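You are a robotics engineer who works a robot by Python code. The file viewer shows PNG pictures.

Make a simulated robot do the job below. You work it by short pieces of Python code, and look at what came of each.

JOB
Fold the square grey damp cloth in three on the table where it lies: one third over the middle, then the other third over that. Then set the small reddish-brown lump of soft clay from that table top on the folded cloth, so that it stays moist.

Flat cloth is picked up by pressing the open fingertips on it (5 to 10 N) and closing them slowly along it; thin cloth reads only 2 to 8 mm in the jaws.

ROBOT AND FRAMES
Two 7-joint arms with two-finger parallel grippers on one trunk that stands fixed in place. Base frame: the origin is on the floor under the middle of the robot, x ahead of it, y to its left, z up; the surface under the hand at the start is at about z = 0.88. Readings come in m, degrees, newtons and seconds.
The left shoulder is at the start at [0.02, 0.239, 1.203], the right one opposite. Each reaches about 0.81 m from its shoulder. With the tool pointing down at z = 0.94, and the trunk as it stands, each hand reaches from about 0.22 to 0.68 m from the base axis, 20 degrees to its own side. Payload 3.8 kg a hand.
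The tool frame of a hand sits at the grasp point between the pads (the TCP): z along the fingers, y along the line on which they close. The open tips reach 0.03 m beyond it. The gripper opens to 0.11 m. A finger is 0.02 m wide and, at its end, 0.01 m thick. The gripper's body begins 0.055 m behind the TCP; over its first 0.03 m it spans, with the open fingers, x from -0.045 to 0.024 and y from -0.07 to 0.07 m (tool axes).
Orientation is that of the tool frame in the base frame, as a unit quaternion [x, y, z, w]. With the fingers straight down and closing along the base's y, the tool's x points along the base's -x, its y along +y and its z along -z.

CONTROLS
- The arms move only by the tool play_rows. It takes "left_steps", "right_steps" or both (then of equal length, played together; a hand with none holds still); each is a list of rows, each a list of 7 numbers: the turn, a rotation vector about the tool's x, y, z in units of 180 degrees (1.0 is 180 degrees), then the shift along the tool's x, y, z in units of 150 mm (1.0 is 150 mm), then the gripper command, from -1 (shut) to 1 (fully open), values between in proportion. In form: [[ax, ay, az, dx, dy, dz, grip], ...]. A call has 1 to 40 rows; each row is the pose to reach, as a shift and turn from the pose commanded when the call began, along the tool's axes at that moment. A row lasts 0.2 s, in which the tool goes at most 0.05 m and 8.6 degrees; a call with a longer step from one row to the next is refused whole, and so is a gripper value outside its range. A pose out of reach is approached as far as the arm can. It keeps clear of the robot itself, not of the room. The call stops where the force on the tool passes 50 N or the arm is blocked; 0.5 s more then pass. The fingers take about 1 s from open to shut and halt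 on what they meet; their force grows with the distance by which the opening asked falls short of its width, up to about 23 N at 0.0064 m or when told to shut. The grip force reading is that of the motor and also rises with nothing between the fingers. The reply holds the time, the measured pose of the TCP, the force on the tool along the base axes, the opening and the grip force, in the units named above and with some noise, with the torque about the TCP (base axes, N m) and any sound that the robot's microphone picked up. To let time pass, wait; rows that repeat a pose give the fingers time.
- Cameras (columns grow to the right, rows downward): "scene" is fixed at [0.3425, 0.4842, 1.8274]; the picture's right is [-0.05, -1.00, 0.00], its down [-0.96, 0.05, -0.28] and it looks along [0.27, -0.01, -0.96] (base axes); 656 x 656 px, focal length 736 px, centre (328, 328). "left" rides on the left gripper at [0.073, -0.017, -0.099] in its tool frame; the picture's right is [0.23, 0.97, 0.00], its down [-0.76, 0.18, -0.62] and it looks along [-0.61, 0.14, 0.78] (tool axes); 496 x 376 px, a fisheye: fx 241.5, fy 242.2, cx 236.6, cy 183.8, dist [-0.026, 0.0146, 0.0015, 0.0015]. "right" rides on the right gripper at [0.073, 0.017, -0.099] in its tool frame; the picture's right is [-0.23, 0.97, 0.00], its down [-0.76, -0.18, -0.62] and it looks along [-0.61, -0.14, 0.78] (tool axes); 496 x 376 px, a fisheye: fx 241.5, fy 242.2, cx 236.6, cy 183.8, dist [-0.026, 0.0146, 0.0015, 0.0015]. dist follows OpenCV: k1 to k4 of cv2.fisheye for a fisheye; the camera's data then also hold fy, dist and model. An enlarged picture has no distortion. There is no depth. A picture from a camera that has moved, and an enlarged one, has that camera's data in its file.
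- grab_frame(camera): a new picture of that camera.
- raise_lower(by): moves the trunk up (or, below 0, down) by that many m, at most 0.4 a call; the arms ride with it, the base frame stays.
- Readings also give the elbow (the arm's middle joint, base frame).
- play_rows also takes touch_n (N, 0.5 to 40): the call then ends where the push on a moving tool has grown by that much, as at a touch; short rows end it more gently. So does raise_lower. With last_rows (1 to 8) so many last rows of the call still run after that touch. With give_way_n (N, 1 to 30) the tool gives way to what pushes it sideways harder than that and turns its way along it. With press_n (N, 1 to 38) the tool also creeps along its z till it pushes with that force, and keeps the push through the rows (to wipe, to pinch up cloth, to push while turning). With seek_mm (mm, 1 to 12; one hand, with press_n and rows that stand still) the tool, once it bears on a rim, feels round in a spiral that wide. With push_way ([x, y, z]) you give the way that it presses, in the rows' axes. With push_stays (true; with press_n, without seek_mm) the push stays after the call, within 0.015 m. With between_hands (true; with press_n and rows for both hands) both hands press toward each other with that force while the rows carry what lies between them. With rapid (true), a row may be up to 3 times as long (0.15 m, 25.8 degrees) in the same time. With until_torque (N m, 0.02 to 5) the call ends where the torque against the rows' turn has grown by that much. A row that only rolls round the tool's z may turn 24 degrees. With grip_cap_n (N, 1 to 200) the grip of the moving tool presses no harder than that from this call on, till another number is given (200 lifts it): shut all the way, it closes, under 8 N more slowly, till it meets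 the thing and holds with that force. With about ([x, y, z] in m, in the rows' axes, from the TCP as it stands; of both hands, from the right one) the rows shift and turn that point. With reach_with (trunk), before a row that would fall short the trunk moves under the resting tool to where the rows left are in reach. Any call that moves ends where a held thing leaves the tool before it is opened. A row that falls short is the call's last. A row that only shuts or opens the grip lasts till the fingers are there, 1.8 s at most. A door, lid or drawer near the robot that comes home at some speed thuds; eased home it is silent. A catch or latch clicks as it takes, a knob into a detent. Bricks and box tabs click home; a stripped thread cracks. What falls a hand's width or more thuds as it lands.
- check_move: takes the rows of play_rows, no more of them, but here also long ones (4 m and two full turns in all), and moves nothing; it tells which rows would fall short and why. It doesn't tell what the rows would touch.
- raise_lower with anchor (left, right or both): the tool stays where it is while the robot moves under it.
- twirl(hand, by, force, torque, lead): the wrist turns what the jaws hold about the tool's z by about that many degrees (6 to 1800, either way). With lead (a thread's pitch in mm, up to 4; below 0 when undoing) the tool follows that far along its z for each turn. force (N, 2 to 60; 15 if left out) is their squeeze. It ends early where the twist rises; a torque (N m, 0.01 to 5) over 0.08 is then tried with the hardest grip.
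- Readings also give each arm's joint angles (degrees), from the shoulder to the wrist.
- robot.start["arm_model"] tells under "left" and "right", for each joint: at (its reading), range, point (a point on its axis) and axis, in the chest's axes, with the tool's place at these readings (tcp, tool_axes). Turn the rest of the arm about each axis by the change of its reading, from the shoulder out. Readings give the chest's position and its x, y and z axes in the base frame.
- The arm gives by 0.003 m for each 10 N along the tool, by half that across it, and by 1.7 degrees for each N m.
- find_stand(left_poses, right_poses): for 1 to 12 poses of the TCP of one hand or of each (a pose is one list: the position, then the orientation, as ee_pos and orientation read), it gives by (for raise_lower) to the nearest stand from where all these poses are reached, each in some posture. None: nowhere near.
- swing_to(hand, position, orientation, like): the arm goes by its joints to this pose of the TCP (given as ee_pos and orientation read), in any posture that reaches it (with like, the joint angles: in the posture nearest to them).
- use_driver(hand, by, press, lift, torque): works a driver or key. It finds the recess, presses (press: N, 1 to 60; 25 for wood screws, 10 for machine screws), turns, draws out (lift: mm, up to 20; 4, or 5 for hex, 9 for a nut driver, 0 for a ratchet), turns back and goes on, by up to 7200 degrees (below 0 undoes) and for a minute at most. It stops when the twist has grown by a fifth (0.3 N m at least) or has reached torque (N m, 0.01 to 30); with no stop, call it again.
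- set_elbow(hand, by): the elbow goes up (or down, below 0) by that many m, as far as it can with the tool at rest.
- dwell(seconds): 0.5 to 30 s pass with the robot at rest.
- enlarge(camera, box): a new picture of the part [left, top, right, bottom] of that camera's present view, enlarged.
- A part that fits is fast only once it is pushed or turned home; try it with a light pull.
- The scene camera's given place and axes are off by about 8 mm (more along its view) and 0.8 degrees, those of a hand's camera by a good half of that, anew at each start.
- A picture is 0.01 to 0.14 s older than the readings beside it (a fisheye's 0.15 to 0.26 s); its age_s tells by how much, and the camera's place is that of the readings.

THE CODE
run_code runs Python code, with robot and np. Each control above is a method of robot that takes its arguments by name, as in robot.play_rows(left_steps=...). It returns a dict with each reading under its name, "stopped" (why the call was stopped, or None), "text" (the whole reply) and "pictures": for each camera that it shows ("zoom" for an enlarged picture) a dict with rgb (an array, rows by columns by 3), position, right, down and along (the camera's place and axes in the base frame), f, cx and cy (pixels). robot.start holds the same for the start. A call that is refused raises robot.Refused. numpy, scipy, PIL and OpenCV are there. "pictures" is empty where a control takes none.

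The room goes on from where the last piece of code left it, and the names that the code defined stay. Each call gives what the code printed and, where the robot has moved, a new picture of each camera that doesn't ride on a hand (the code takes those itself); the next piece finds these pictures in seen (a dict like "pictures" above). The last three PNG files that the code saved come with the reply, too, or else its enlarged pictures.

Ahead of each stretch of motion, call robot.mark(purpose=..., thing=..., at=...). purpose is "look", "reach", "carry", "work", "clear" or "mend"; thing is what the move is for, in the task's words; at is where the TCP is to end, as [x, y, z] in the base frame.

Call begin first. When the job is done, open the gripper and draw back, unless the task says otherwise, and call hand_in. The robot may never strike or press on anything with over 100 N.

Request:
begin()

```text
The code runs in /workdir/runs/start0.
time_s: 0.0
left_ee_pos: [0.4032, 0.4423, 1.1221]
left_orientation: [0.0, 1.0, 0.0, 0.0]
left_contact_force: [0.1, -0.2, 0.2]
left_wrist_torque: [-0.02, 0.0, -0.01]
left_finger_gap: 0.11
left_grasp_force: 0.1
left_joint angles: [-25.8, 117.8, 24.9, 99.3, 114.1, -82.6, 19.9]
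left_elbow: [0.1158, 0.5194, 1.3351]
right_ee_pos: [0.4158, 0.0637, 1.0778]
right_orientation: [0.001, 1.0, 0.0, 0.001]
right_contact_force: [0.0, 0.1, 0.1]
right_wrist_torque: [0.02, 0.03, 0.0]
right_finger_gap: 0.1102
right_grasp_force: 0.1
right_joint angles: [88.4, 1.5, -76.4, 83.2, -93.2, 103.3, -98.8]
right_elbow: [0.3402, -0.2195, 1.2023]
trunk travel left (down, up): [-0.3, 0.27]
chest position: [-0.0002, -0.0004, 1.2036]
chest axes: [[1.0, -0.0002, 0.0], [0.0002, 1.0, 0.0], [0.0, 0.0, 1.0]]
at 0 s; pictures: scene
```

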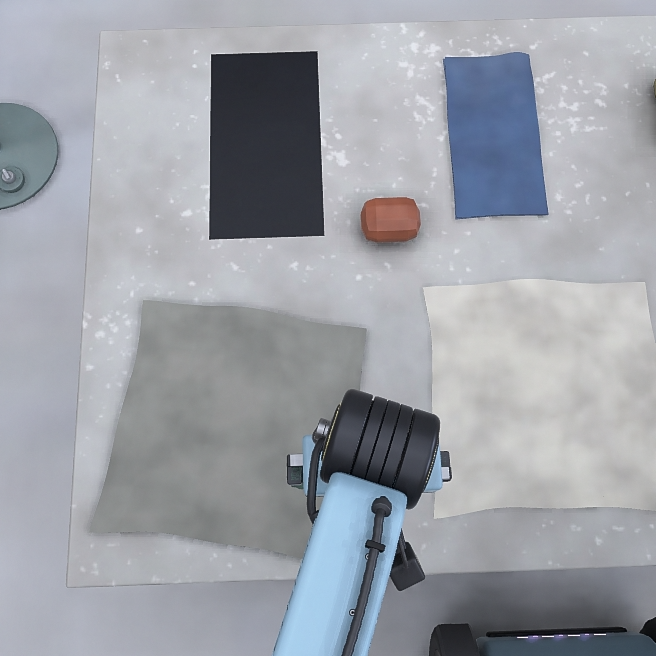

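```python
import numpy as np, cv2
from PIL import Image
print(robot.start.keys())
S=robot.start['pictures']['scene']
print({k:v for k,v in S.items() if k!='rgb'})
def ray(P,u,v):
    if P.get('model') and 'fish' in str(P.get('model')):
        K=np.array([[P['f'],0,P['cx']],[0,P.get('fy',P['f']),P['cy']],[0,0,1.]])
        x,y=cv2.fisheye.undistortPoints(np.array([[[u,v]]],float),K,np.array(P['dist'],float)).ravel()
    else:
        x=(u-P['cx'])/P['f']; y=(v-P['cy'])/P.get('fy',P['f'])
    d=x*np.array(P['right'])+y*np.array(P['down'])+np.array(P['along'])
    return np.array(P['position']),d/np.linalg.norm(d)
def hit(P,u,v,z=0.88):
    o,d=ray(P,u,v); return o+d*(z-o[2])/d[2]
for n,p in dict(fl=(143,299),fr=(367,328),nl=(89,532),nr=(330,562),clay=(390,220),tnl=(67,586),tfl=(101,31),tnr=(650,566),wfl=(424,287),wnl=(435,518)).items():
    print(n,hit(S,*p).round(4))
for c in ['left','right']:
    r=robot.grab_frame(camera=c); P=r['pictures'][c]
    Image.fromarray(P['rgb']).resize((992,752),Image.LANCZOS).save(c+'.png')
    globals()['P_'+c]=P
    print({k:v for k,v in P.items() if k!='rgb'})
r=robot.enlarge(camera='scene',box=[50,260,400,610]); Z=r['pictures']['zoom']; Image.fromarray(Z['rgb']).save('z.png')
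print({k:v for k,v in Z.items() if k!='rgb'}, Z['rgb'].shape)
print(robot.start['arm_model'])
```

```text
dict_keys(['stopped', 'text', 'time_s', 'left_ee_pos', 'left_orientation', 'left_contact_force', 'left_wrist_torque', 'left_finger_gap', 'left_grasp_force', 'left_joint angles', 'left_elbow', 'right_ee_pos', 'right_orientation', 'right_contact_force', 'right_wrist_torque', 'right_finger_gap', 'right_grasp_force', 'right_joint angles', 'right_elbow', 'trunk travel left (down, up)', 'chest position', 'chest axes', 'pictures', 'arm_model'])
{'position': array([0.3425, 0.4842, 1.8274]), 'right': array([-0.047 , -0.9989,  0.    ]), 'down': array([-0.9603,  0.0452, -0.2752]), 'along': array([ 0.2749, -0.0129, -0.9614]), 'f': 735.7, 'cx': 328.0, 'cy': 328.0, 'age_s': 0.107}
fl [0.666  0.7199 0.88  ]
fr [0.6109 0.4193 0.88  ]
nl [0.3643 0.7801 0.88  ]
nr [0.3148 0.4831 0.88  ]
clay [0.7662 0.3775 0.88  ]
tnl [0.302  0.8042 0.88  ]
tfl [1.0969 0.7929 0.88  ]
tnr [0.2917 0.0914 0.88  ]
wfl [0.6652 0.3382 0.88  ]
wnl [0.3609 0.3498 0.88  ]
{'position': array([0.3296, 0.4261, 1.2199]), 'right': array([-2.300e-01,  9.732e-01, -8.000e-04]), 'down': array([0.7609, 0.1803, 0.6234]), 'along': array([ 0.6068,  0.1428, -0.7819]), 'f': 241.5, 'cx': 236.6, 'cy': 183.8, 'fy': 242.2, 'dist': array([-0.026 ,  0.0146,  0.0015,  0.0015]), 'model': 'fisheye', 'age_s': 0.191}
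{'position': array([0.3444, 0.0801, 1.1775]), 'right': array([ 0.2266,  0.974 , -0.0014]), 'down': array([ 0.7616, -0.1763,  0.6236]), 'along': array([ 0.6072, -0.1423, -0.7818]), 'f': 241.5, 'cx': 236.6, 'cy': 183.8, 'fy': 242.2, 'dist': array([-0.026 ,  0.0146,  0.0015,  0.0015]), 'model': 'fisheye', 'age_s': 0.224}
{'position': array([0.3425, 0.4842, 1.8274]), 'right': array([-0.047 , -0.9989,  0.    ]), 'down': array([-0.9603,  0.0452, -0.2752]), 'along': array([ 0.2749, -0.0129, -0.9614]), 'f': 1378.9, 'cx': 521.1, 'cy': 127.5, 'age_s': 0.107} (656, 656, 3)
{'left': {'at': [-25.85, 117.83, 24.86, 99.32, 114.06, -82.62, 19.91], 'range': [[-66.0, 170.0], [-23.0, 147.0], [-147.0, 147.0], [2.0, 144.0], [-164.0, 164.0], [-115.0, 115.0], [-172.0, 172.0]], 'point': [[0.02, 0.1698, 0.0], [0.02, 0.2388, 0.0], [0.0397, 0.3243, 0.0406], [0.1146, 0.5181, 0.1337], [0.214, 0.5109, 0.1334], [0.4028, 0.4427, 0.1075], [0.4028, 0.4427, 0.0525]], 'axis': [[0.0, -1.0, 0.0], [0.8999, 0.0, -0.436], [-0.2036, -0.8843, -0.4202], [0.0286, 0.4236, -0.9054], [-0.9328, 0.3369, 0.1282], [-0.3397, -0.9405, -0.0004], [-0.0003, -0.0003, 1.0]], 'slides': [False, False, False, False, False, False, False], 'tcp': [0.4029, 0.4428, -0.0825], 'tool_axes': [[-1.0, -0.0008, -0.0003], [-0.0008, 1.0, 0.0003], [0.0003, 0.0003, -1.0]]}, 'right': {'at': [88.43, 1.45, -76.38, 83.18, -93.24, 103.29, -98.81], 'range': [[-66.0, 170.0], [-23.0, 147.0], [-147.0, 147.0], [2.0, 144.0], [-164.0, 164.0], [-115.0, 115.0], [-172.0, 172.0]], 'point': [[0.02, -0.1698, 0.0], [0.02, -0.2388, 0.0], [0.1167, -0.2413, -0.0027], [0.3431, -0.2183, -0.0019], [0.3866, -0.1308, 0.0184], [0.4168, 0.0638, 0.0649], [0.4168, 0.0638, 0.0099]], 'axis': [[0.0, -1.0, 0.0], [-0.0274, 0.0, -0.9996], [0.9993, -0.0254, -0.0274], [0.0207, -0.2354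, 0.9717], [0.1495, 0.9617, 0.2298], [-0.9881, 0.1536, 0.0], [-0.0001, -0.0001, -1.0]], 'slides': [False, False, False, False, False, False, False], 'tcp': [0.4168, 0.0638, -0.1251], 'tool_axes': [[-1.0, 0.0005, 0.0001], [0.0005, 1.0, -0.0001], [-0.0001, -0.0001, -1.0]]}}
at 0 s; pictures: left.png, right.png, z.png
```

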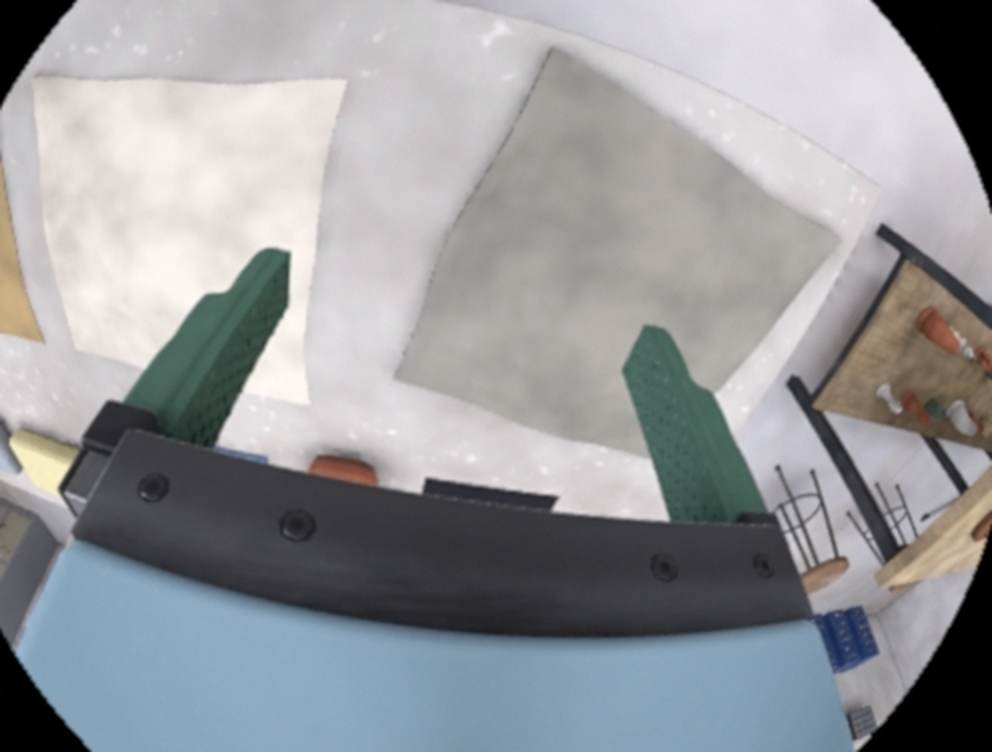

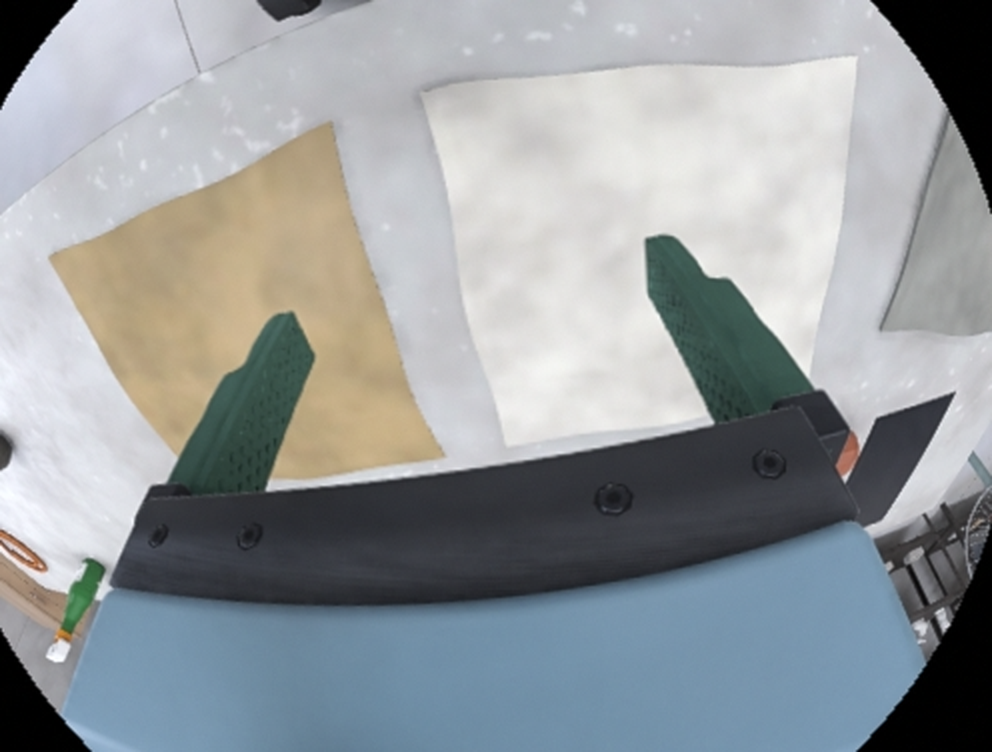

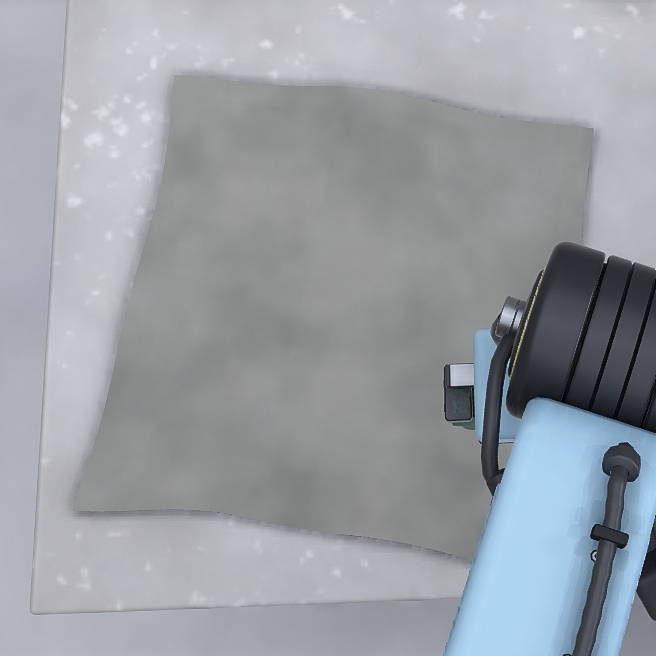

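```python
def tri(*rs):
    A=np.zeros((3,3));b=np.zeros(3)
    for o,d in rs:
        M=np.eye(3)-np.outer(d,d);A+=M;b+=M@o
    p=np.linalg.solve(A,b)
    return p,[round(float(np.linalg.norm(np.cross(p-o,d))),4) for o,d in rs]
L=P_left;Rr=P_right
h=lambda u,v:((u+.5)/2-.5,(v+.5)/2-.5)
print('fr',tri(ray(S,367,328),ray(L,*h(395,378))), tri(ray(S,367,328),ray(L,*h(395,378)),ray(Rr,*h(881,330))))
print('nl',tri(ray(S,89,532),ray(L,*h(840,240))))
print('wnl',tri(ray(S,435,518),ray(L,*h(347,79)),ray(Rr,*h(857,56))))
print('wfl',tri(ray(S,424,287),ray(L,*h(309,404))))
print('tnl',tri(ray(S,67,586),ray(L,*h(880,185))))
for n,p in dict(nr=(553,47),nl=(840,240),fr=(395,378),rm=(450,232),nm=(700,150),wnl=(347,79),wfl=(309,404)).items(): print(n,hit(L,*h(*p)).round(4))
r=robot.enlarge(camera='scene',box=[335,165,445,275]); Zc=r['pictures']['zoom']; Image.fromarray(Zc['rgb']).save('z1.png')
r=robot.enlarge(camera='scene',box=[230,260,380,410]); Z2=r['pictures']['zoom']; Image.fromarray(Z2['rgb']).save('z2.png')
r=robot.enlarge(camera='left',box=[180,0,440,260]); Z3=r['pictures']['zoom']; Image.fromarray(Z3['rgb']).save('z3.png')
```

```text
fr (array([0.60575645, 0.42048576, 0.89833066]), [0.0001, 0.0001]) (array([0.61109661, 0.41945841, 0.88876383]), [0.0026, 0.0023, 0.0016])
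nl (array([0.36608748, 0.77855264, 0.88426994]), [0.0019, 0.0019])
wnl (array([0.36479113, 0.34826861, 0.88211946]), [0.0043, 0.0039, 0.0007])
wfl (array([0.65985625, 0.34136029, 0.89603213]), [0.0007, 0.0007])
tnl (array([0.30114581, 0.80630272, 0.87368764]), [0.0006, 0.0006])
nr [0.3171 0.4769 0.88  ]
nl [0.3684 0.7828 0.88  ]
fr [0.6215 0.4201 0.88  ]
rm [0.4702 0.4407 0.88  ]
nm [0.3522 0.6049 0.88  ]
wnl [0.3687 0.3463 0.88  ]
wfl [0.6762 0.3379 0.88  ]
at 0 s; pictures: z1.png, z2.png, z3.png
```

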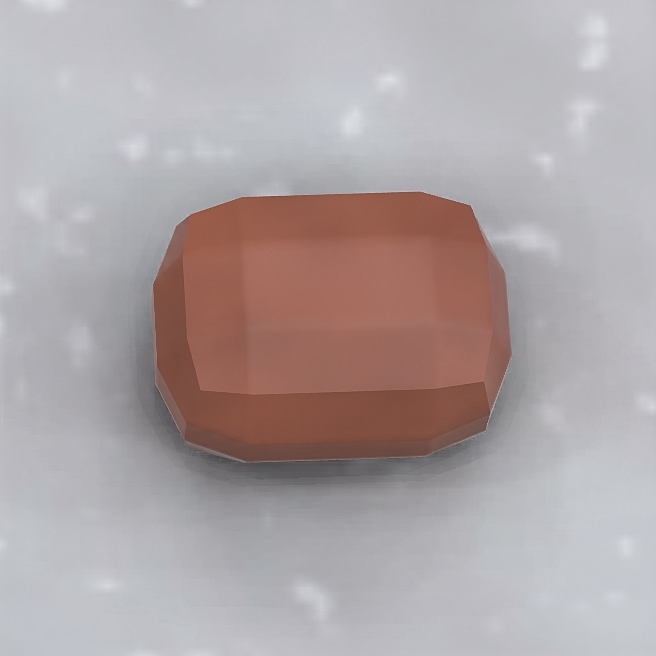

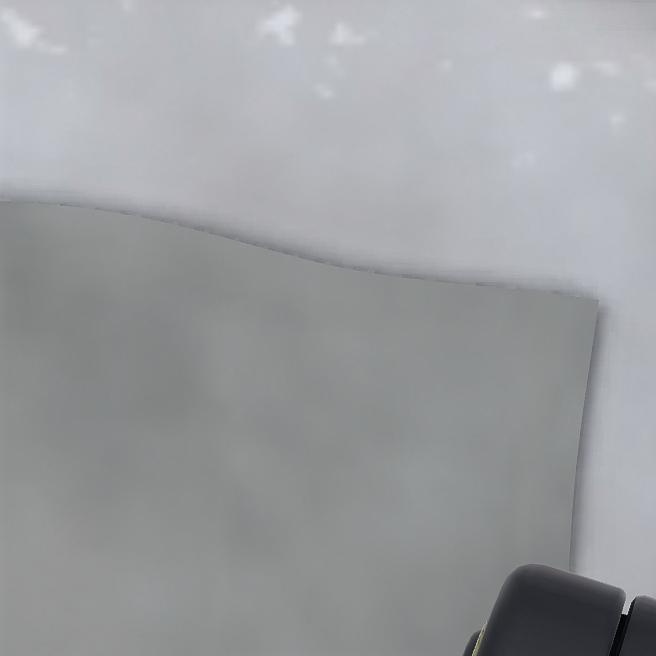

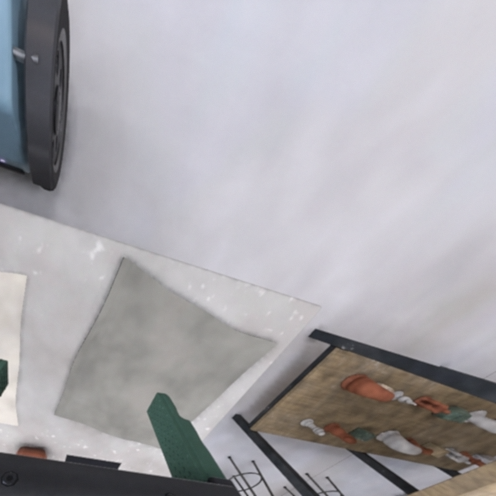

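```python
import time, os, shutil
print(os.cpu_count(), shutil.which('gcc'), shutil.which('cc'))
from scipy.spatial.transform import Rotation as Ro, Slerp
from scipy.optimize import least_squares
AM=robot.start['arm_model']['left']
Q0=np.array(AM['at']);RG=np.array(AM['range']);PT=np.array(AM['point']);AX=np.array(AM['axis']);AX/=np.linalg.norm(AX,axis=1)[:,None]
T0=np.array(AM['tcp']);R0=Ro.from_matrix(np.array(AM['tool_axes']).T).as_matrix()
def fk(q,cz=1.2036):
    R=np.eye(3);t=np.zeros(3);pts=[]
    for i in range(7):
        pts.append(R@PT[i]+t)
        Ri=Ro.from_rotvec(AX[i]*np.radians(q[i]-Q0[i])).as_matrix()
        t=R@(PT[i]-Ri@PT[i])+t;R=R@Ri
    c=np.array([0,0,cz])
    return R@T0+t+c,R@R0,np.array(pts)+c
def ik(p,R,q0=None,cz=1.2036):
    q0=Q0 if q0 is None else np.array(q0)
    def f(q):
        a,B,_=fk(q,cz);return np.r_[(a-p)*1000,Ro.from_matrix(B@R.T).as_rotvec()*200,(q-q0)*0.003]
    s=least_squares(f,np.clip(q0,RG[:,0]+2.1,RG[:,1]-2.1),bounds=(RG[:,0]+2,RG[:,1]-2))
    return s.x,np.linalg.norm(s.fun[:6])
for q4 in [2,4,10,20,30,40]:
    q=Q0.copy();q[3]=q4;pts=fk(q)[2];print(q4,np.linalg.norm(pts[5]-pts[1]))
# cloth outline from the zoom
g=Z['rgb'].astype(float)
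for n,p in dict(fl=(174,75),fr=(594,128),nl=(74,510),fm=(385,89),lm=(131,290),n1=(220,513),n2=(300,528),n3=(465,560)).items(): print(n,hit(Z,*p,z=0.882).round(4))
for p in [(153,300),(511,340),(245,197),(420,191),(245,462),(425,457),(245,330),(437,325),(200,390),(485,381)]:
    print(p,hit(Zc,*p,z=0.90).round(4),hit(Zc,*p,z=0.92).round(4))
```

```text
2 None None
2 0.6209471261089767
4 0.6216965310414214
10 0.6228096736466135
20 0.6208780010470929
30 0.6142286303832463
40 0.6029124168262447
fl [0.6639 0.7196 0.882 ]
fr [0.61   0.4196 0.882 ]
nl [0.3641 0.7789 0.882 ]
fm [0.6462 0.5679 0.882 ]
lm [0.509  0.7458 0.882 ]
n1 [0.3577 0.6826 0.882 ]
n2 [0.3457 0.6298 0.882 ]
n3 [0.3205 0.522  0.882 ]
(153, 300) [0.7661 0.4195 0.9   ] [0.757  0.4209 0.92  ]
(511, 340) [0.7523 0.3381 0.9   ] [0.7435 0.3412 0.92  ]
(245, 197) [0.791  0.3967 0.9   ] [0.7814 0.3986 0.92  ]
(420, 191) [0.7907 0.3561 0.9   ] [0.781  0.3588 0.92  ]
(245, 462) [0.7251 0.401  0.9   ] [0.7169 0.4027 0.92  ]
(425, 457) [0.7244 0.36   0.9   ] [0.7162 0.3626 0.92  ]
(245, 330) [0.7577 0.3988 0.9   ] [0.7487 0.4007 0.92  ]
(437, 325) [0.7568 0.3547 0.9   ] [0.7479 0.3575 0.92  ]
(200, 390) [0.7433 0.4101 0.9   ] [0.7347 0.4117 0.92  ]
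(485, 381) [0.7425 0.3448 0.9   ] [0.7338 0.3478 0.92  ]
at 0 s; pictures: none, as the robot has not moved
```

```python
import scipy.sparse as sp
from PIL import ImageDraw
class Cloth:
    def __init__(s,N=13,Lg=0.012,shear=0.0,mu=0.6,L=0.3):
        s.N=N;h=L/(N-1);s.h=h;s.mu=mu
        I,J=np.meshgrid(range(N),range(N),indexing='ij');s.x=np.c_[I.ravel()*h,J.ravel()*h,np.zeros(N*N)];s.x0=s.x.copy();s.v=0*s.x
        id=lambda i,j:i*N+j
        s.T=np.array([t for i in range(N-1) for j in range(N-1) for t in ([id(i,j),id(i+1,j),id(i+1,j+1)],[id(i,j),id(i+1,j+1),id(i,j+1)])])
        s.G=[]
        for par in (0,1):
            s.G.append((np.array([[id(i,j),id(i+1,j)] for i in range(par,N-1,2) for j in range(N)]),h,1.))
            s.G.append((np.array([[id(j,i),id(j,i+1)] for i in range(par,N-1,2) for j in range(N)]),h,1.))
            s.G.append((np.array([[id(i,j),id(i+1,j+1)] for i in range(par,N-1,2) for j in range(N-1)]),h*2**.5,1. if shear==0 else shear))
        E={}
        for t in s.T:
            for k in range(3): E.setdefault(tuple(sorted((t[k],t[(k+1)%3]))),[]).append(t[(k+2)%3])
        Q=np.zeros((N*N,N*N));cot=lambda a,b:a@b/np.linalg.norm(np.cross(a,b));X=s.x
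        for (a,b),o in E.items():
            if len(o)<2:continue
            c,d=o;e0=X[b]-X[a];c1=cot(e0,X[c]-X[a]);c2=cot(e0,X[d]-X[a]);c3=cot(-e0,X[c]-X[b]);c4=cot(-e0,X[d]-X[b])
            K=np.array([c3+c4,c1+c2,-c1-c3,-c2-c4]);ii=[a,b,c,d];Q[np.ix_(ii,ii)]+=np.outer(K,K)/(h*h)
        s.Q=sp.csr_matrix(Q*9.81*Lg**3/(h*h))
    def run(s,pin=None,path=None,T=1.,dt=1e-3):
        w=np.ones(len(s.x))
        if pin is not None:w[pin]=0
        n=int(T/dt)
        for k in range(n):
            a=-(s.Q@s.x);a[:,2]-=9.81
            s.v=(s.v+a*dt)*(1-6*dt);p=s.x+s.v*dt
            if pin is not None:p[pin]=path((k+1)/n)
            for e,l,st in s.G:
                d=p[e[:,1]]-p[e[:,0]];ln=np.linalg.norm(d,axis=1);w0=w[e[:,0]];w1=w[e[:,1]]
                c=(st*(ln-l)/ln/np.maximum(w0+w1,1e-9))[:,None]*d;p[e[:,0]]+=c*w0[:,None];p[e[:,1]]-=c*w1[:,None]
            pen=np.maximum(-p[:,2],0)*w;p[:,2]+=pen
            d=p[:,:2]-s.x[:,:2];dn=np.linalg.norm(d,axis=1)+1e-12;p[:,:2]-=d*np.minimum(1,s.mu*pen/dn)[:,None]
            s.v=(p-s.x)/dt;s.x=p
    def img(s,W=220):
        im=Image.new('RGB',(W,W),'white');D=ImageDraw.Draw(im);f=lambda p:(W*(1-(p[1]+.03)/.36),W*(1-(p[0]+.03)/.36))
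        for t in sorted(s.T,key=lambda t:s.x[t,2].mean()*.02-s.x0[t,0].mean()):
            n=np.cross(s.x[t[1]]-s.x[t[0]],s.x[t[2]]-s.x[t[0]]);n/=np.linalg.norm(n);g=int(120+120*abs(n[2]))
            D.polygon([f(s.x[i]) for i in t],fill=(g,g,g) if n[2]>0 else (g,g//2,60),outline=(90,90,90))
        for xx in (.1,.2):D.line([f((xx,-.03)),f((xx,.33))],fill='blue')
        return im
def arc(a,b,H):
    return lambda t:a+(b-a)*(1-np.cos(np.pi*t))/2+np.array([0,0,H*np.sin(np.pi*t)])
t0=time.time()
sheet=Image.new('RGB',(220*4,220*4),'white')
for r_,(Lg,sh) in enumerate([(0.004,0),(0.012,0),(0.008,0.002),(0.018,0)]):
    c=Cloth(13,Lg,sh);p=6;a=c.x[p].copy();c.run(p,arc(a,a+[.2,0,.015],.085),2.);c.run(T=.5);sheet.paste(c.img(),(0,220*r_))
    c=Cloth(13,Lg,sh);p=0;a=c.x[p].copy();c.run(p,arc(a,a+[.2,0,.015],.07),2.);c.run(T=.5);sheet.paste(c.img(),(220,220*r_))
    p=12;a=c.x[p].copy();c.run(p,arc(a,np.array([.2,.3,.015]),.06),2.);c.run(T=.5);sheet.paste(c.img(),(440,220*r_))
    c=Cloth(13,Lg,sh);p=12;a=c.x[p].copy();c.run(p,arc(a,a+[.2,0,.015],.07),2.);c.run(T=.5);sheet.paste(c.img(),(660,220*r_))
sheet.save('sim.png');print(time.time()-t0)
```

```text
7.597805738449097
at 0 s; pictures: sim.png
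```

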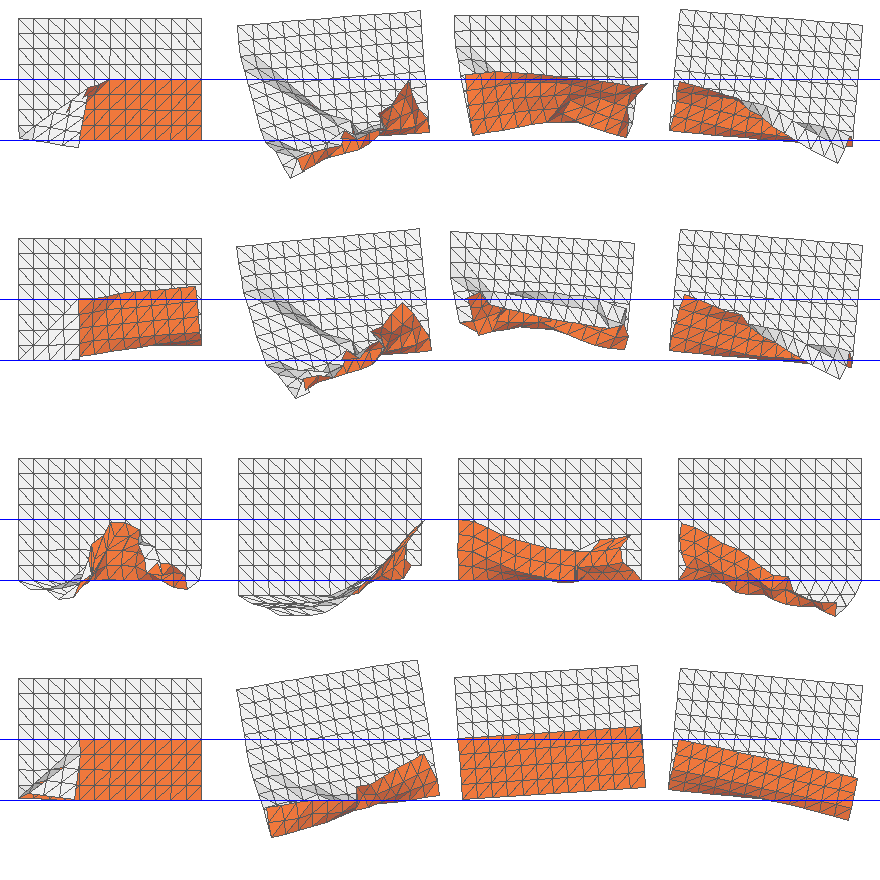

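```python
ZT=0.88
NM=np.array([0.3475,0.6298,ZT]);FM=np.array([0.648,0.568,ZT])
U=(FM-NM)/np.linalg.norm(FM-NM);ZZ=np.array([0,0,1.]);V=np.cross(ZZ,U)
def ori(yaw,lean=0,ldir=None):
    # yaw: direction of the tool x in the table plane (deg); lean: fingers tilted toward the direction ldir (deg)
    a=np.radians(yaw);x=np.array([np.cos(a),np.sin(a),0]);z=-ZZ;R=np.c_[x,np.cross(z,x),z]
    b=np.radians(yaw if ldir is None else ldir);d=np.array([np.cos(b),np.sin(b),0])
    return Ro.from_rotvec(np.cross(-ZZ,d)*np.radians(lean)).as_matrix()@R
def tcp(tip,R): return np.array(tip)-0.03*R[:,2]
def pose(p,R): return list(map(float,p))+list(map(float,Ro.from_matrix(R).as_quat()))
aU=np.degrees(np.arctan2(U[1],U[0]));aV=aU+90;print(aU)
for cz in (1.2036,1.11):
  print('chest',cz)
  for yaw in (aV,aV-180):
    q=Q0
    for n,tip,R in [('near',NM+.028*U,ori(yaw)),('near end',NM+.18*U+.015*ZZ,ori(yaw)),('near end5',NM+.18*U+.015*ZZ,ori(yaw,8,aV)),
                    ('far30',FM-.028*U,ori(yaw,30,aV)),('far35',FM-.028*U,ori(yaw,35,aV)),('far skew15',FM-.028*U,ori(yaw-15,25,aV-15)),('far end',FM-.18*U+.02*ZZ,ori(yaw,0,aV)),
                    ('clay45',np.array([.757,.379,.90])+.02*ori(0,45)[:,2],ori(0 if yaw>0 else 180,45,0)),('clay50',np.array([.757,.379,.90])+.02*ori(0,50)[:,2],ori(0 if yaw>0 else 180,50,0))]:
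        q,e=ik(tcp(tip,R),R,q,cz);print(round(yaw),n,q.round(0),round(e,1),fk(q,cz)[2][3].round(2))
```

```text
-11.621259797953446
chest 1.2036
78 near [ -58.  106.   26.   73.  110.  -62. -113.] 0.0 [0.12 0.55 1.23]
78 near end [ -64.  139.   -0.   58.  159.  -47. -127.] 40.5 [0.25 0.45 1.28]
78 near end5 [ -64.  141.   -0.   61.  150.  -43. -119.] 29.2 [0.26 0.44 1.29]
78 far30 [-64. 145.   8.  69. 105. -34. -78.] 83.0 [0.27 0.42 1.29]
78 far35 [-64. 145.   9.  71.  96. -35. -70.] 84.2 [0.27 0.42 1.29]
78 far skew15 [ -64.  145.    5.   68.  117.  -28. -100.] 71.2 [0.27 0.42 1.29]
78 far end [ -64.  135.   -0.   57.  157.  -52. -130.] 11.1 [0.24 0.47 1.28]
78 clay45 [-64. 145.  19.  77.  51.  -6. -89.] 127.6 [0.27 0.42 1.3 ]
78 clay50 [-64. 145.  18.  78.  19.  -7. -57.] 126.8 [0.27 0.42 1.3 ]
-102 near [-53. 110.  14.  73. 118. -57.  65.] 0.0 [0.13 0.54 1.25]
-102 near end [-64. 139.  -0.  58. 159. -47.  53.] 40.5 [0.25 0.45 1.28]
-102 near end5 [-64. 141.  -0.  61. 150. -43.  61.] 29.2 [0.26 0.44 1.29]
-102 far30 [-64. 145.   8.  69. 105. -34. 102.] 83.1 [0.27 0.42 1.29]
-102 far35 [-64. 145.   9.  71.  96. -35. 110.] 84.3 [0.27 0.42 1.29]
-102 far skew15 [-64. 145.   5.  68. 117. -28.  80.] 71.3 [0.27 0.42 1.29]
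-102 far end [-64. 135.  -0.  57. 157. -52.  50.] 11.1 [0.24 0.47 1.28]
-102 clay45 [-64. 145.  19.  77.  51.  -6.  90.] 127.6 [0.27 0.42 1.3 ]
-102 clay50 [-64. 145.  18.  78.  19.  -7. 122.] 126.8 [0.27 0.42 1.3 ]
chest 1.11
78 near [ -37.  103.   22.   76.  104.  -77. -110.] 0.0 [0.09 0.55 1.16]
78 near end [ -64.  142.    1.   42.  162.  -67. -130.] 12.3 [0.26 0.44 1.19]
78 near end5 [ -63.  145.   -2.   46.  159.  -62. -126.] 0.0 [0.27 0.43 1.2 ]
78 far30 [-64. 145.  17.  58. 109. -49. -89.] 42.7 [0.27 0.42 1.2 ]
78 far35 [-64. 145.  18.  61. 101. -50. -83.] 42.1 [0.27 0.42 1.2 ]
78 far skew15 [ -64.  145.   13.   55.  122.  -44. -112.] 30.4 [0.27 0.42 1.2 ]
78 far end [ -57.  128.   17.   53.  136.  -70. -122.] 0.0 [0.21 0.49 1.2 ]
78 clay45 [ -64.  145.   27.   70.   98.  -11. -139.] 77.1 [0.28 0.41 1.21]
78 clay50 [ -64.  145.   25.   71.   74.   -8. -115.] 74.0 [0.28 0.41 1.2 ]
-102 near [-32. 107.  10.  76. 110. -72.  68.] 0.0 [0.1  0.55 1.18]
-102 near end [-64. 142.   1.  42. 162. -67.  50.] 12.3 [0.26 0.44 1.19]
-102 near end5 [-63. 145.  -2.  46. 159. -62.  54.] 0.0 [0.27 0.43 1.2 ]
-102 far30 [-64. 145.  17.  58. 109. -49.  91.] 42.7 [0.27 0.42 1.2 ]
-102 far35 [-64. 145.  18.  61. 101. -50.  97.] 42.1 [0.27 0.42 1.2 ]
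-102 far skew15 [-64. 145.  14.  55. 122. -44.  68.] 30.4 [0.27 0.42 1.2 ]
-102 far end [-57. 128.  17.  53. 136. -70.  58.] 0.0 [0.21 0.49 1.2 ]
-102 clay45 [-64. 145.  27.  70.  98. -11.  41.] 77.1 [0.28 0.41 1.21]
-102 clay50 [-64. 145.  25.  71.  74.  -8.  65.] 74.0 [0.28 0.41 1.2 ]
at 0 s; pictures: none, as the robot has not moved
```

```python
rng=np.random.default_rng(0)
def allik(p,R,cz,n=30):
    out=[]
    for k in range(n):
        q,e=ik(p,R,rng.uniform(RG[:,0],RG[:,1]),cz)
        if e<1: out.append(q)
    return out
cz=1.2036
for yaw in (aV,aV-180):
    R=ori(yaw);sol=allik(tcp(NM+.028*U+.06*ZZ,R),R,cz,30)
    print('yaw',yaw)
    for q in sorted(sol,key=lambda q:q[0]): print(q.round(0),fk(q,cz)[2][3].round(2))
P=[]
for n,tip,R in [('near',NM+.028*U,ori(aV)),('near end',NM+.18*U+.015*ZZ,ori(aV,5,aV)),('far35',FM-.028*U,ori(aV,35,aV)),('far skew15',FM-.028*U,ori(aV-15,25,aV-15)),('far end',FM-.18*U+.02*ZZ,ori(aV)),('clay45',np.array([.757,.379,.90])+.02*ori(0,45)[:,2],ori(0,45,0))]:
    P.append(pose(tcp(tip,R),R));print(n,robot.find_stand(left_poses=[P[-1]])['text'])
print(robot.find_stand(left_poses=P))
```

```text
yaw 78.37874020204656
[-54. 100.  38.  76. -80.  76.  70.] [0.09 0.55 1.23]
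[-52. 100.  35.  76. -79.  75.  70.] [0.09 0.55 1.23]
[ -46.  102.   27.   76.  103.  -73. -111.] [0.1  0.55 1.24]
[-46. 102.  26.  76. -76.  73.  69.] [0.1  0.55 1.24]
[-43. 134. -21.  76. -19.  47.  43.] [0.19 0.48 1.34]
[  23.   64.    1.   76.   59. -107. -116.] [0.1  0.53 1.09]
[  23.   69.   -5.   76. -115.  103.   67.] [0.09 0.54 1.1 ]
[  24.   58.    9.   76. -131.  113.   60.] [0.11 0.51 1.06]
[  24.   58.    9.   76. -131.  113.   60.] [0.11 0.51 1.06]
[  52.   82.  -53.   76.   86.  -87. -109.] [0.08 0.55 1.18]
[ 69.  13.  74.  76. 115. 104.  -4.] [0.31 0.34 1.1 ]
[ 99.  14. 109.  76.  76.  72.  -7.] [0.32 0.34 1.24]
[105.  16. 115.  76.  68.  67.  -5.] [0.32 0.35 1.27]
[108.  17. 119.  76.  62.  63.  -3.] [0.31 0.36 1.28]
[ 121.   27.  135.   76. -146.  -51. -170.] [0.27 0.4  1.33]
[123.  28. 137.  76.  30.  49.  12.] [0.26 0.41 1.33]
[ 127.   32.  143.   76. -162.  -47. -160.] [0.24 0.43 1.34]
[ 128.   80. -145.   76.  -79.   75.   70.] [0.09 0.55 1.23]
yaw -101.62125979795344
[-49. 101.  31.  76. 102. -74.  70.] [0.09 0.55 1.24]
[-43. 134. -22.  76. 161. -47.  43.] [0.19 0.48 1.34]
[ -42.  104.   19.   76.  -73.   70. -111.] [0.1  0.55 1.25]
[-41. 105.  17.  76. 108. -70.  68.] [0.1  0.55 1.25]
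[ -38.  109.    9.   76.  -67.   66. -113.] [0.11 0.54 1.27]
[  59.   17.   62.   76.  -49. -113.    2.] [0.29 0.36 1.06]
[ 63.  83. -67.  76.  88. -86.  71.] [0.08 0.56 1.18]
[ 76.  83. -81.  76.  90. -84.  71.] [0.09 0.56 1.19]
[ 79.  83. -85.  76.  90. -84.  71.] [0.09 0.56 1.19]
[ 84.  11.  92.  76. -85. -88.  -9.] [0.33 0.33 1.17]
[  98.   83. -108.   76.   93.  -81.   71.] [0.09 0.56 1.2 ]
[ 100.   83. -110.   76.   94.  -81.   71.] [0.09 0.56 1.21]
[ 107.   17.  118.   76. -117.  -64.   -4.] [0.31 0.36 1.28]
[ 112.   82. -124.   76.  -84.   79. -109.] [0.09 0.55 1.21]
[ 127.   32.  143.   76. -162.  -47.   20.] [0.24 0.43 1.34]
[ 128.   80. -145.   76.  101.  -75.   70.] [0.09 0.55 1.23]
[ 128.   80. -145.   76.  -79.   75. -110.] [0.09 0.55 1.23]
near by: -0.1
near end by: None
far35 by: None
far skew15 by: None
far end by: -0.1
clay45 by: None
{'stopped': None, 'text': 'by: None', 'by': None, 'pictures': {}}
at 0 s; pictures: scene
```

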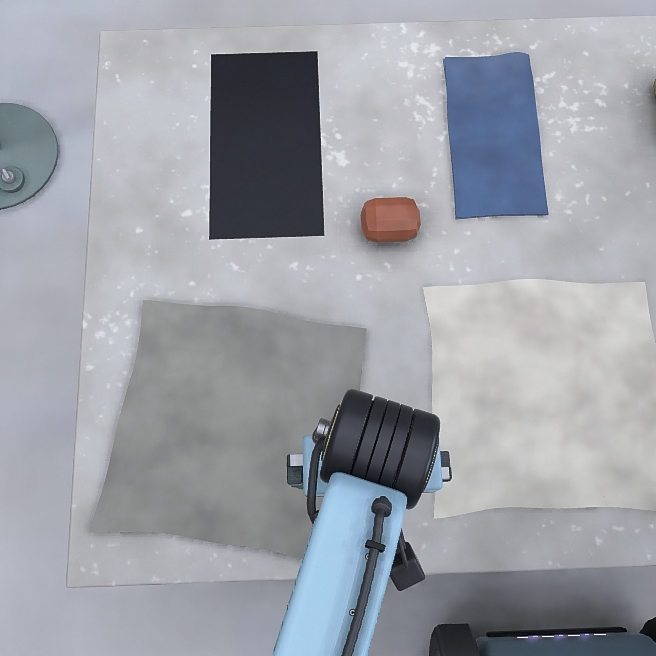

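```python
QL=np.array([85,70,-92,70,90,-84,-109.])
def wd(p,R,cz): return np.linalg.norm(p-0.19*R[:,2]-np.array([.02,.2388,cz]))
CL=np.array([.757,.379,.90])
cases=[('near',NM+.028*U,ori(aV))]
for l in (0,8,15): cases.append((f'near end {l}',NM+.18*U+.015*ZZ,ori(aV,l,aV)))
for l in (8,15): cases.append((f'near end rad {l}',NM+.18*U+.015*ZZ,ori(aV,l,35)))
for l in (30,35,40,45): cases.append((f'far {l}',FM-.028*U,ori(aV,l,aV)))
for l in (25,30,35): cases.append((f'far skew15 {l}',FM-.028*U,ori(aV-15,l,aV-15)))
for l in (25,30,35): cases.append((f'far dart {l}',FM-.015*U,ori(aU,l,aU)))
for l in (40,45,50,55,60):
    cases.append((f'clay {l}',CL+.02*ori(0,l)[:,2],ori(0,l,0)))
for l in (50,55): cases.append((f'clay camdown {l}',CL+.02*ori(0,l)[:,2],ori(180,l,0)))
for n,tip,R in cases:
    p=tcp(tip,R);s=''
    for cz in (1.2036,1.10):
        q,e=ik(p,R,QL,cz);s+=f' | {wd(p,R,cz):.3f} {q.round(0)} {e:.1f}'
    print(n,s,robot.find_stand(left_poses=[pose(p,R)])['by'])
```

```text
near  | 0.534 [  78.   81.  -96.   73.   93.  -73. -110.] 0.0 | 0.524 [  89.   84.  -89.   76.   90.  -90. -109.] 0.0 -0.1
near end 0  | 0.623 [  80.   42.  -89.   15.   94.  -81. -129.] 0.0 | 0.616 [  92.   48.  -91.   27.   90.  -91. -123.] 0.0 None
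near end 8  | 0.601 [  81.   52.  -93.   41.   87.  -76. -111.] 0.0 | 0.594 [  93.   55.  -93.   46.   84.  -88. -111.] 0.0 None
near end 15  | 0.584 [  82.   55.  -96.   52.   79.  -74. -102.] 0.0 | 0.576 [  93.   58.  -94.   56.   78.  -86. -103.] 0.0 -0.1
near end rad 8  | 0.593 [  80.   57.  -91.   47.   89.  -72. -111.] 0.0 | 0.586 [  92.   59.  -91.   51.   87.  -84. -110.] 0.0 -0.1
near end rad 15  | 0.567 [  80.   63.  -92.   60.   83.  -65. -102.] 0.0 | 0.559 [  91.   65.  -90.   63.   82.  -78. -103.] 0.0 -0.1
far 30  | 0.635 [  77.   26.  -88.   11.   63.  -64. -108.] 9.7 | 0.622 [  89.   29. -103.   17.   75.  -74. -109.] 0.0 None
far 35  | 0.629 [  77.   25.  -97.   11.   65.  -63. -103.] 4.9 | 0.614 [  90.   34. -104.   30.   68.  -75.  -99.] 0.0 None
far 40  | 0.624 [  76.   23. -103.   11.   65.  -62.  -99.] 1.2 | 0.607 [  90.   36. -106.   37.   62.  -75.  -93.] 0.0 None
far 45  | 0.621 [  77.   26. -110.   20.   62.  -63.  -89.] 0.0 | 0.601 [  89.   37. -107.   41.   57.  -76.  -88.] 0.0 None
far skew15 25  | 0.625 [  78.   29.  -95.   11.   79.  -60. -128.] 2.0 | 0.613 [  90.   39.  -99.   31.   76.  -72. -121.] 0.0 None
far skew15 30  | 0.614 [  79.   37. -101.   30.   72.  -59. -113.] 0.0 | 0.601 [  91.   43. -100.   42.   70.  -71. -112.] 0.0 None
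far skew15 35  | 0.605 [  80.   40. -103.   39.   64.  -59. -103.] 0.0 | 0.589 [  90.   45. -101.   49.   63.  -70. -105.] 0.0 -0.1
far dart 25  | 0.641 [  91.   54. -122.   58.   90.  -33. -170.] 69.9 | 0.630 [ 103.   58. -121.   64.   90.  -45. -170.] 71.2 None
far dart 30  | 0.632 [  90.   56. -123.   60.   90.  -27. -170.] 64.7 | 0.618 [ 104.   60. -122.   66.   90.  -39. -170.] 65.8 None
far dart 35  | 0.623 [  90.   57. -124.   61.   90.  -21. -170.] 59.9 | 0.608 [ 105.   62. -125.   68.   90.  -33. -170.] 60.9 None
clay 40  | 0.642 [  78.   24. -100.   26.   90.  -31. -170.] 23.6 | 0.626 [  88.   28.  -99.   33.   90.  -41. -170.] 13.5 None
clay 45  | 0.633 [  77.   25. -100.   27.   90.  -25. -170.] 16.1 | 0.615 [  87.   29. -100.   35.   90.  -36. -170.] 5.3 None
clay 50  | 0.625 [  76.   26. -101.   28.   90.  -20. -170.] 9.6 | 0.605 [  83.   32.  -90.   39.   80.  -33. -168.] 0.0 None
clay 55  | 0.620 [  74.   26. -101.   28.   90.  -14. -170.] 4.2 | 0.596 [  83.   35.  -94.   45.   74.  -27. -159.] 0.0 -0.2
clay 60  | 0.616 [  72.   27.  -98.   28.   87.   -8. -170.] 0.0 | 0.590 [  83.   37.  -97.   49.   64.  -21. -146.] 0.0 -0.2
clay camdown 50  | 0.625 [ 73.  18. -82.  11.  98. -25. -17.] 2.3 | 0.605 [ 79.  32. -77.  39.  70. -37.  10.] 0.0 None
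clay camdown 55  | 0.620 [ 70.  24. -83.  23.  87. -18.  -4.] 0.0 | 0.596 [ 73.  33. -66.  45.  58. -35.  14.] 0.0 -0.2
at 0 s; pictures: scene
```

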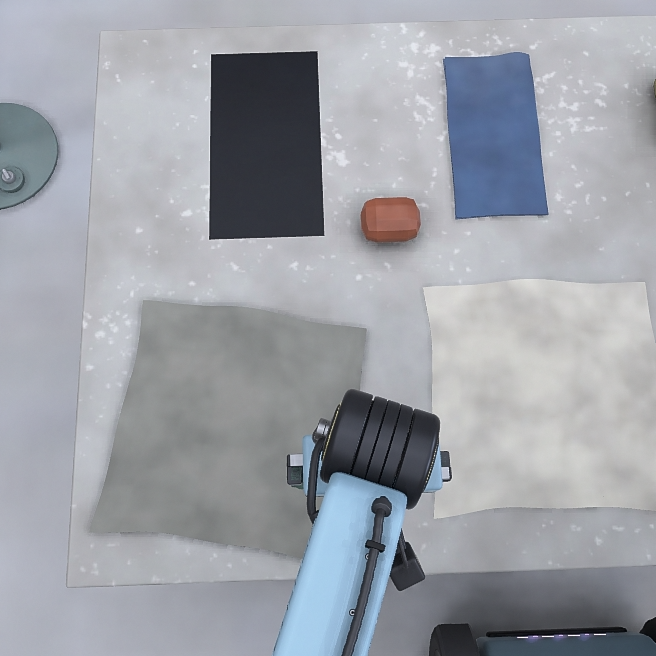

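```python
R1=ori(aV);G1=tcp(NM+.030*U,R1);H1=G1+np.array([0,0,0.155])
qh,e=ik(H1,R1,np.array([80,82,-90,76,90,-84,-109.]),1.2036);print(H1,qh.round(1),e)
for t in np.linspace(0,1,9):
    p,R,pts=fk(Q0+(qh-Q0)*t);print(p.round(3),R[:,2].round(2),pts[3].round(2))
```

```text
[0.37688502 0.62375676 1.065     ] [  91.5   82.8  -82.2   75.2   87.8  -99.  -109.4] 5.6142654930922726e-05
[0.403 0.443 1.121] [ 0.  0. -1.] [0.11 0.52 1.34]
[0.381 0.511 1.135] [ 0.04  0.03 -1.  ] [0.07 0.53 1.33]
[0.355 0.564 1.133] [ 0.07  0.03 -1.  ] [0.04 0.54 1.31]
[0.333 0.6   1.118] [ 0.08  0.   -1.  ] [0.02 0.55 1.28]
[0.322 0.621 1.095] [ 0.08 -0.03 -1.  ] [0.02 0.56 1.25]
[0.324 0.629 1.072] [ 0.07 -0.06 -1.  ] [0.02 0.56 1.23]
[0.336 0.629 1.057] [ 0.05 -0.07 -1.  ] [0.04 0.56 1.21]
[0.356 0.625 1.053] [ 0.02 -0.06 -1.  ] [0.06 0.56 1.2 ]
[0.377 0.624 1.065] [ 0.  0. -1.] [0.09 0.55 1.21]
at 0 s; pictures: none, as the robot has not moved
```

```python
ST={}
def upd(r,show=True):
    ST.update({k:v for k,v in r.items() if k not in('pictures',)})
    if show: print('t',r.get('time_s'),'stop',r['stopped'],'pos',r['left_ee_pos'],'q',r['left_orientation'],'F',r['left_contact_force'],'T',r['left_wrist_torque'],'gap',r['left_finger_gap'],'gf',r['left_grasp_force'],'\n  J',r['left_joint angles'],'chest',r['chest position'],'R',r['right_ee_pos'])
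    return r
def cam(c,name=None,sc=2):
    P=robot.grab_frame(camera=c)['pictures'][c]
    im=Image.fromarray(P['rgb']);im.resize((im.width*sc,im.height*sc),Image.LANCZOS).save((name or c)+'.png');return P
def zoom(c,box,name='z'):
    P=robot.enlarge(camera=c,box=box)['pictures']['zoom'];Image.fromarray(P['rgb']).save(name+'.png');return P
robot.mark(purpose='reach',thing='near edge of the grey damp cloth',at=list(map(float,G1)))
ps=pose(H1,R1)
r=upd(robot.swing_to(hand='left',position=ps[:3],orientation=ps[3:],like=list(map(float,qh))));print(r['text'])
if not r['stopped'] and abs(r['left_ee_pos'][2]-H1[2])<.01:
    r=upd(robot.raise_lower(by=-0.10))
PL=cam('left');PR=cam('right')
```

```text
t 4.2 stop None pos [0.3759, 0.6236, 1.0644] q [0.776, 0.631, 0.0, 0.0] F [0.4, -0.6, 0.0] T [-0.01, 0.04, 0.0] gap 0.11 gf 0.1 
  J [58.9, 80.4, -43.0, 75.3, 81.0, -104.4, -109.9] chest [0.0003, 0.0004, 1.2045] R [0.4157, 0.0637, 1.0779]
time_s: 4.2
left_ee_pos: [0.3759, 0.6236, 1.0644]
left_orientation: [0.776, 0.631, 0.0, 0.0]
left_contact_force: [0.4, -0.6, 0.0]
left_wrist_torque: [-0.01, 0.04, 0.0]
left_finger_gap: 0.11
left_grasp_force: 0.1
left_joint angles: [58.9, 80.4, -43.0, 75.3, 81.0, -104.4, -109.9]
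left_elbow: [0.0931, 0.5554, 1.1868]
right_ee_pos: [0.4157, 0.0637, 1.0779]
right_orientation: [0.001, 1.0, 0.0, 0.001]
right_contact_force: [0.7, -0.2, 0.6]
right_wrist_torque: [0.0, 0.0, -0.02]
right_finger_gap: 0.1102
right_grasp_force: 0.1
right_joint angles: [88.3, 1.5, -76.5, 83.3, -93.4, 103.1, -98.8]
right_elbow: [0.3425, -0.2195, 1.2022]
trunk travel left (down, up): [-0.3, 0.27]
chest position: [0.0003, 0.0004, 1.2045]
chest axes: [[1.0, 0.0, 0.0002], [0.0, 1.0, -0.0001], [-0.0002, 0.0001, 1.0]]
t 5.9 stop None pos [0.3769, 0.624, 0.9663] q [0.774, 0.633, -0.001, 0.001] F [0.3, 1.0, -0.7] T [0.02, 0.01, -0.02] gap 0.11 gf 0.0 
  J [60.3, 80.3, -44.4, 74.9, 81.1, -104.4, -110.0] chest [0.0005, 0.0008, 1.1041] R [0.4173, 0.0645, 0.9782]
at 6 s; pictures: scene, left.png, right.png
```

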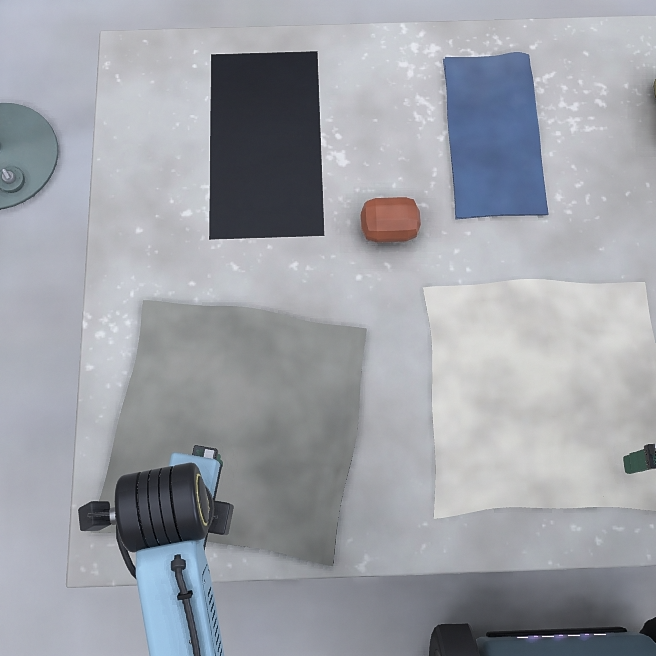

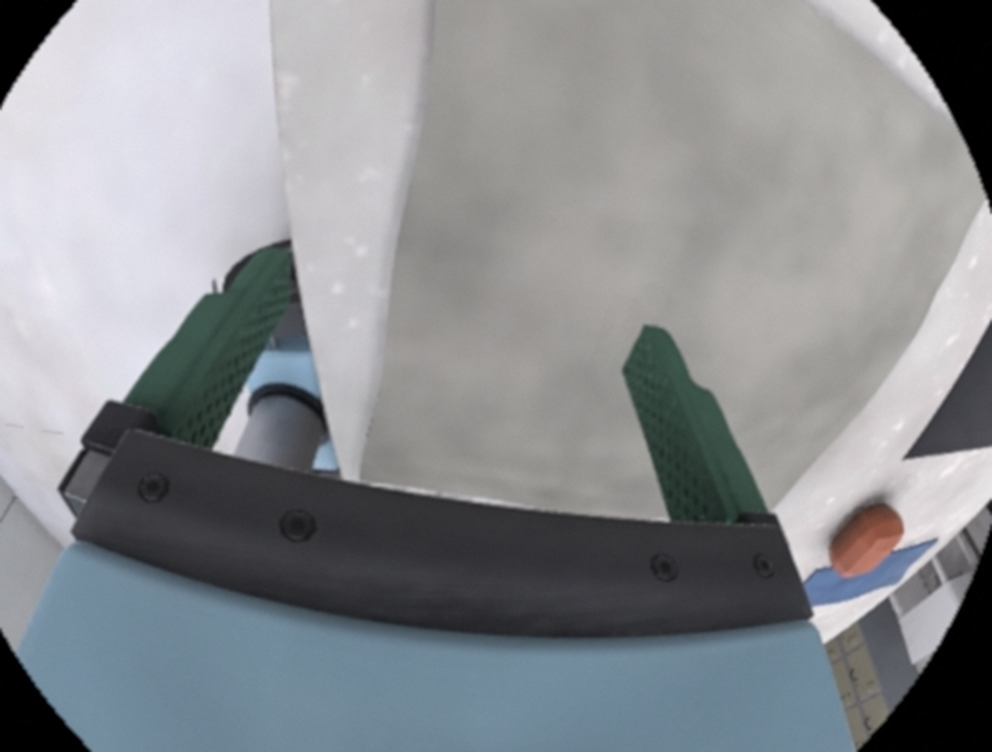

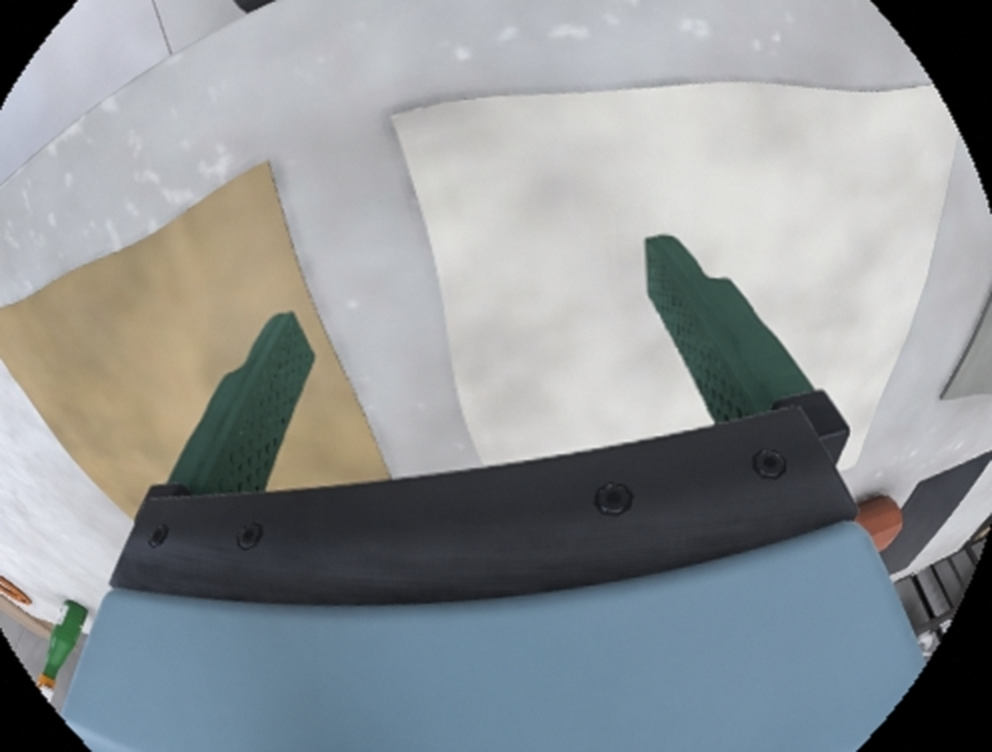

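```python
def proj(P,X):
    X=np.asarray(X,float);d=X-np.array(P['position']);x=d@np.array(P['right']);y=d@np.array(P['down']);z=d@np.array(P['along'])
    if P.get('model')=='fisheye':
        r=np.hypot(x,y)+1e-12;th=np.arctan2(r,z);k=P['dist'];td=th*(1+k[0]*th**2+k[1]*th**4+k[2]*th**6+k[3]*th**8)
        return np.stack([P['cx']+P['f']*td*x/r,P['cy']+P['fy']*td*y/r],-1)
    return np.stack([P['cx']+P['f']*x/z,P['cy']+P.get('fy',P['f'])*y/z],-1)
def uv(p): d=np.array(p)-NM;return np.array([d@U,d@V,d[2]])
def W(u,v,z=0): return NM+u*U+v*V+z*ZZ
def ortho(P,name=None,z=0.002,ur=(-.05,.36),vr=(-.2,.2),res=2000,grid=True):
    us=np.arange(ur[1],ur[0],-1/res);vs=np.arange(vr[1],vr[0],-1/res)
    X=NM+us[:,None,None]*U+vs[None,:,None]*V+z*ZZ;m=proj(P,X).astype(np.float32)
    im=Image.fromarray(cv2.remap(P['rgb'],m[...,0],m[...,1],cv2.INTER_CUBIC));D=ImageDraw.Draw(im)
    if grid:
        for u in np.arange(-.05,.5,.05):
            for v in np.arange(-.3,.31,.05):
                x=(vr[1]-v)*res;y=(ur[1]-u)*res;D.line([x-3,y,x+3,y],fill='red');D.line([x,y-3,x,y+3],fill='red')
            D.text((2,(ur[1]-u)*res),f'{u:.2f}',fill='red')
        for v in np.arange(-.3,.31,.05):D.text(((vr[1]-v)*res,2),f'{v:.2f}',fill='red')
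    if name:im.save(name+'.png')
    return im
ortho(PL,'o1');ortho(S,'o2');ortho(L,'o3')
for p in [(432,20),(422,110),(410,190),(397,250),(388,310),(380,380),(362,478)]: print(uv(hit(PL,*h(*p),z=.882)).round(4))
print('nr',uv(hit(seen['scene'],333,565,.882)))
print('clay',tri(ray(S,390.5,220),ray(PL,*h(867,541))))
```

```text
[-0.005   0.0808  0.002 ]
[-0.0013  0.0461  0.002 ]
[0.0003 0.0134 0.002 ]
[-0.0004 -0.0137  0.002 ]
[-0.     -0.0439  0.002 ]
[ 0.0011 -0.0857  0.002 ]
[-0.0024 -0.1684  0.002 ]
nr [-0.00530279 -0.15445123  0.002     ]
clay (array([0.7526073 , 0.38204532, 0.9139083 ]), [0.002, 0.002])
at 6 s; pictures: o1.png, o2.png, o3.png
```

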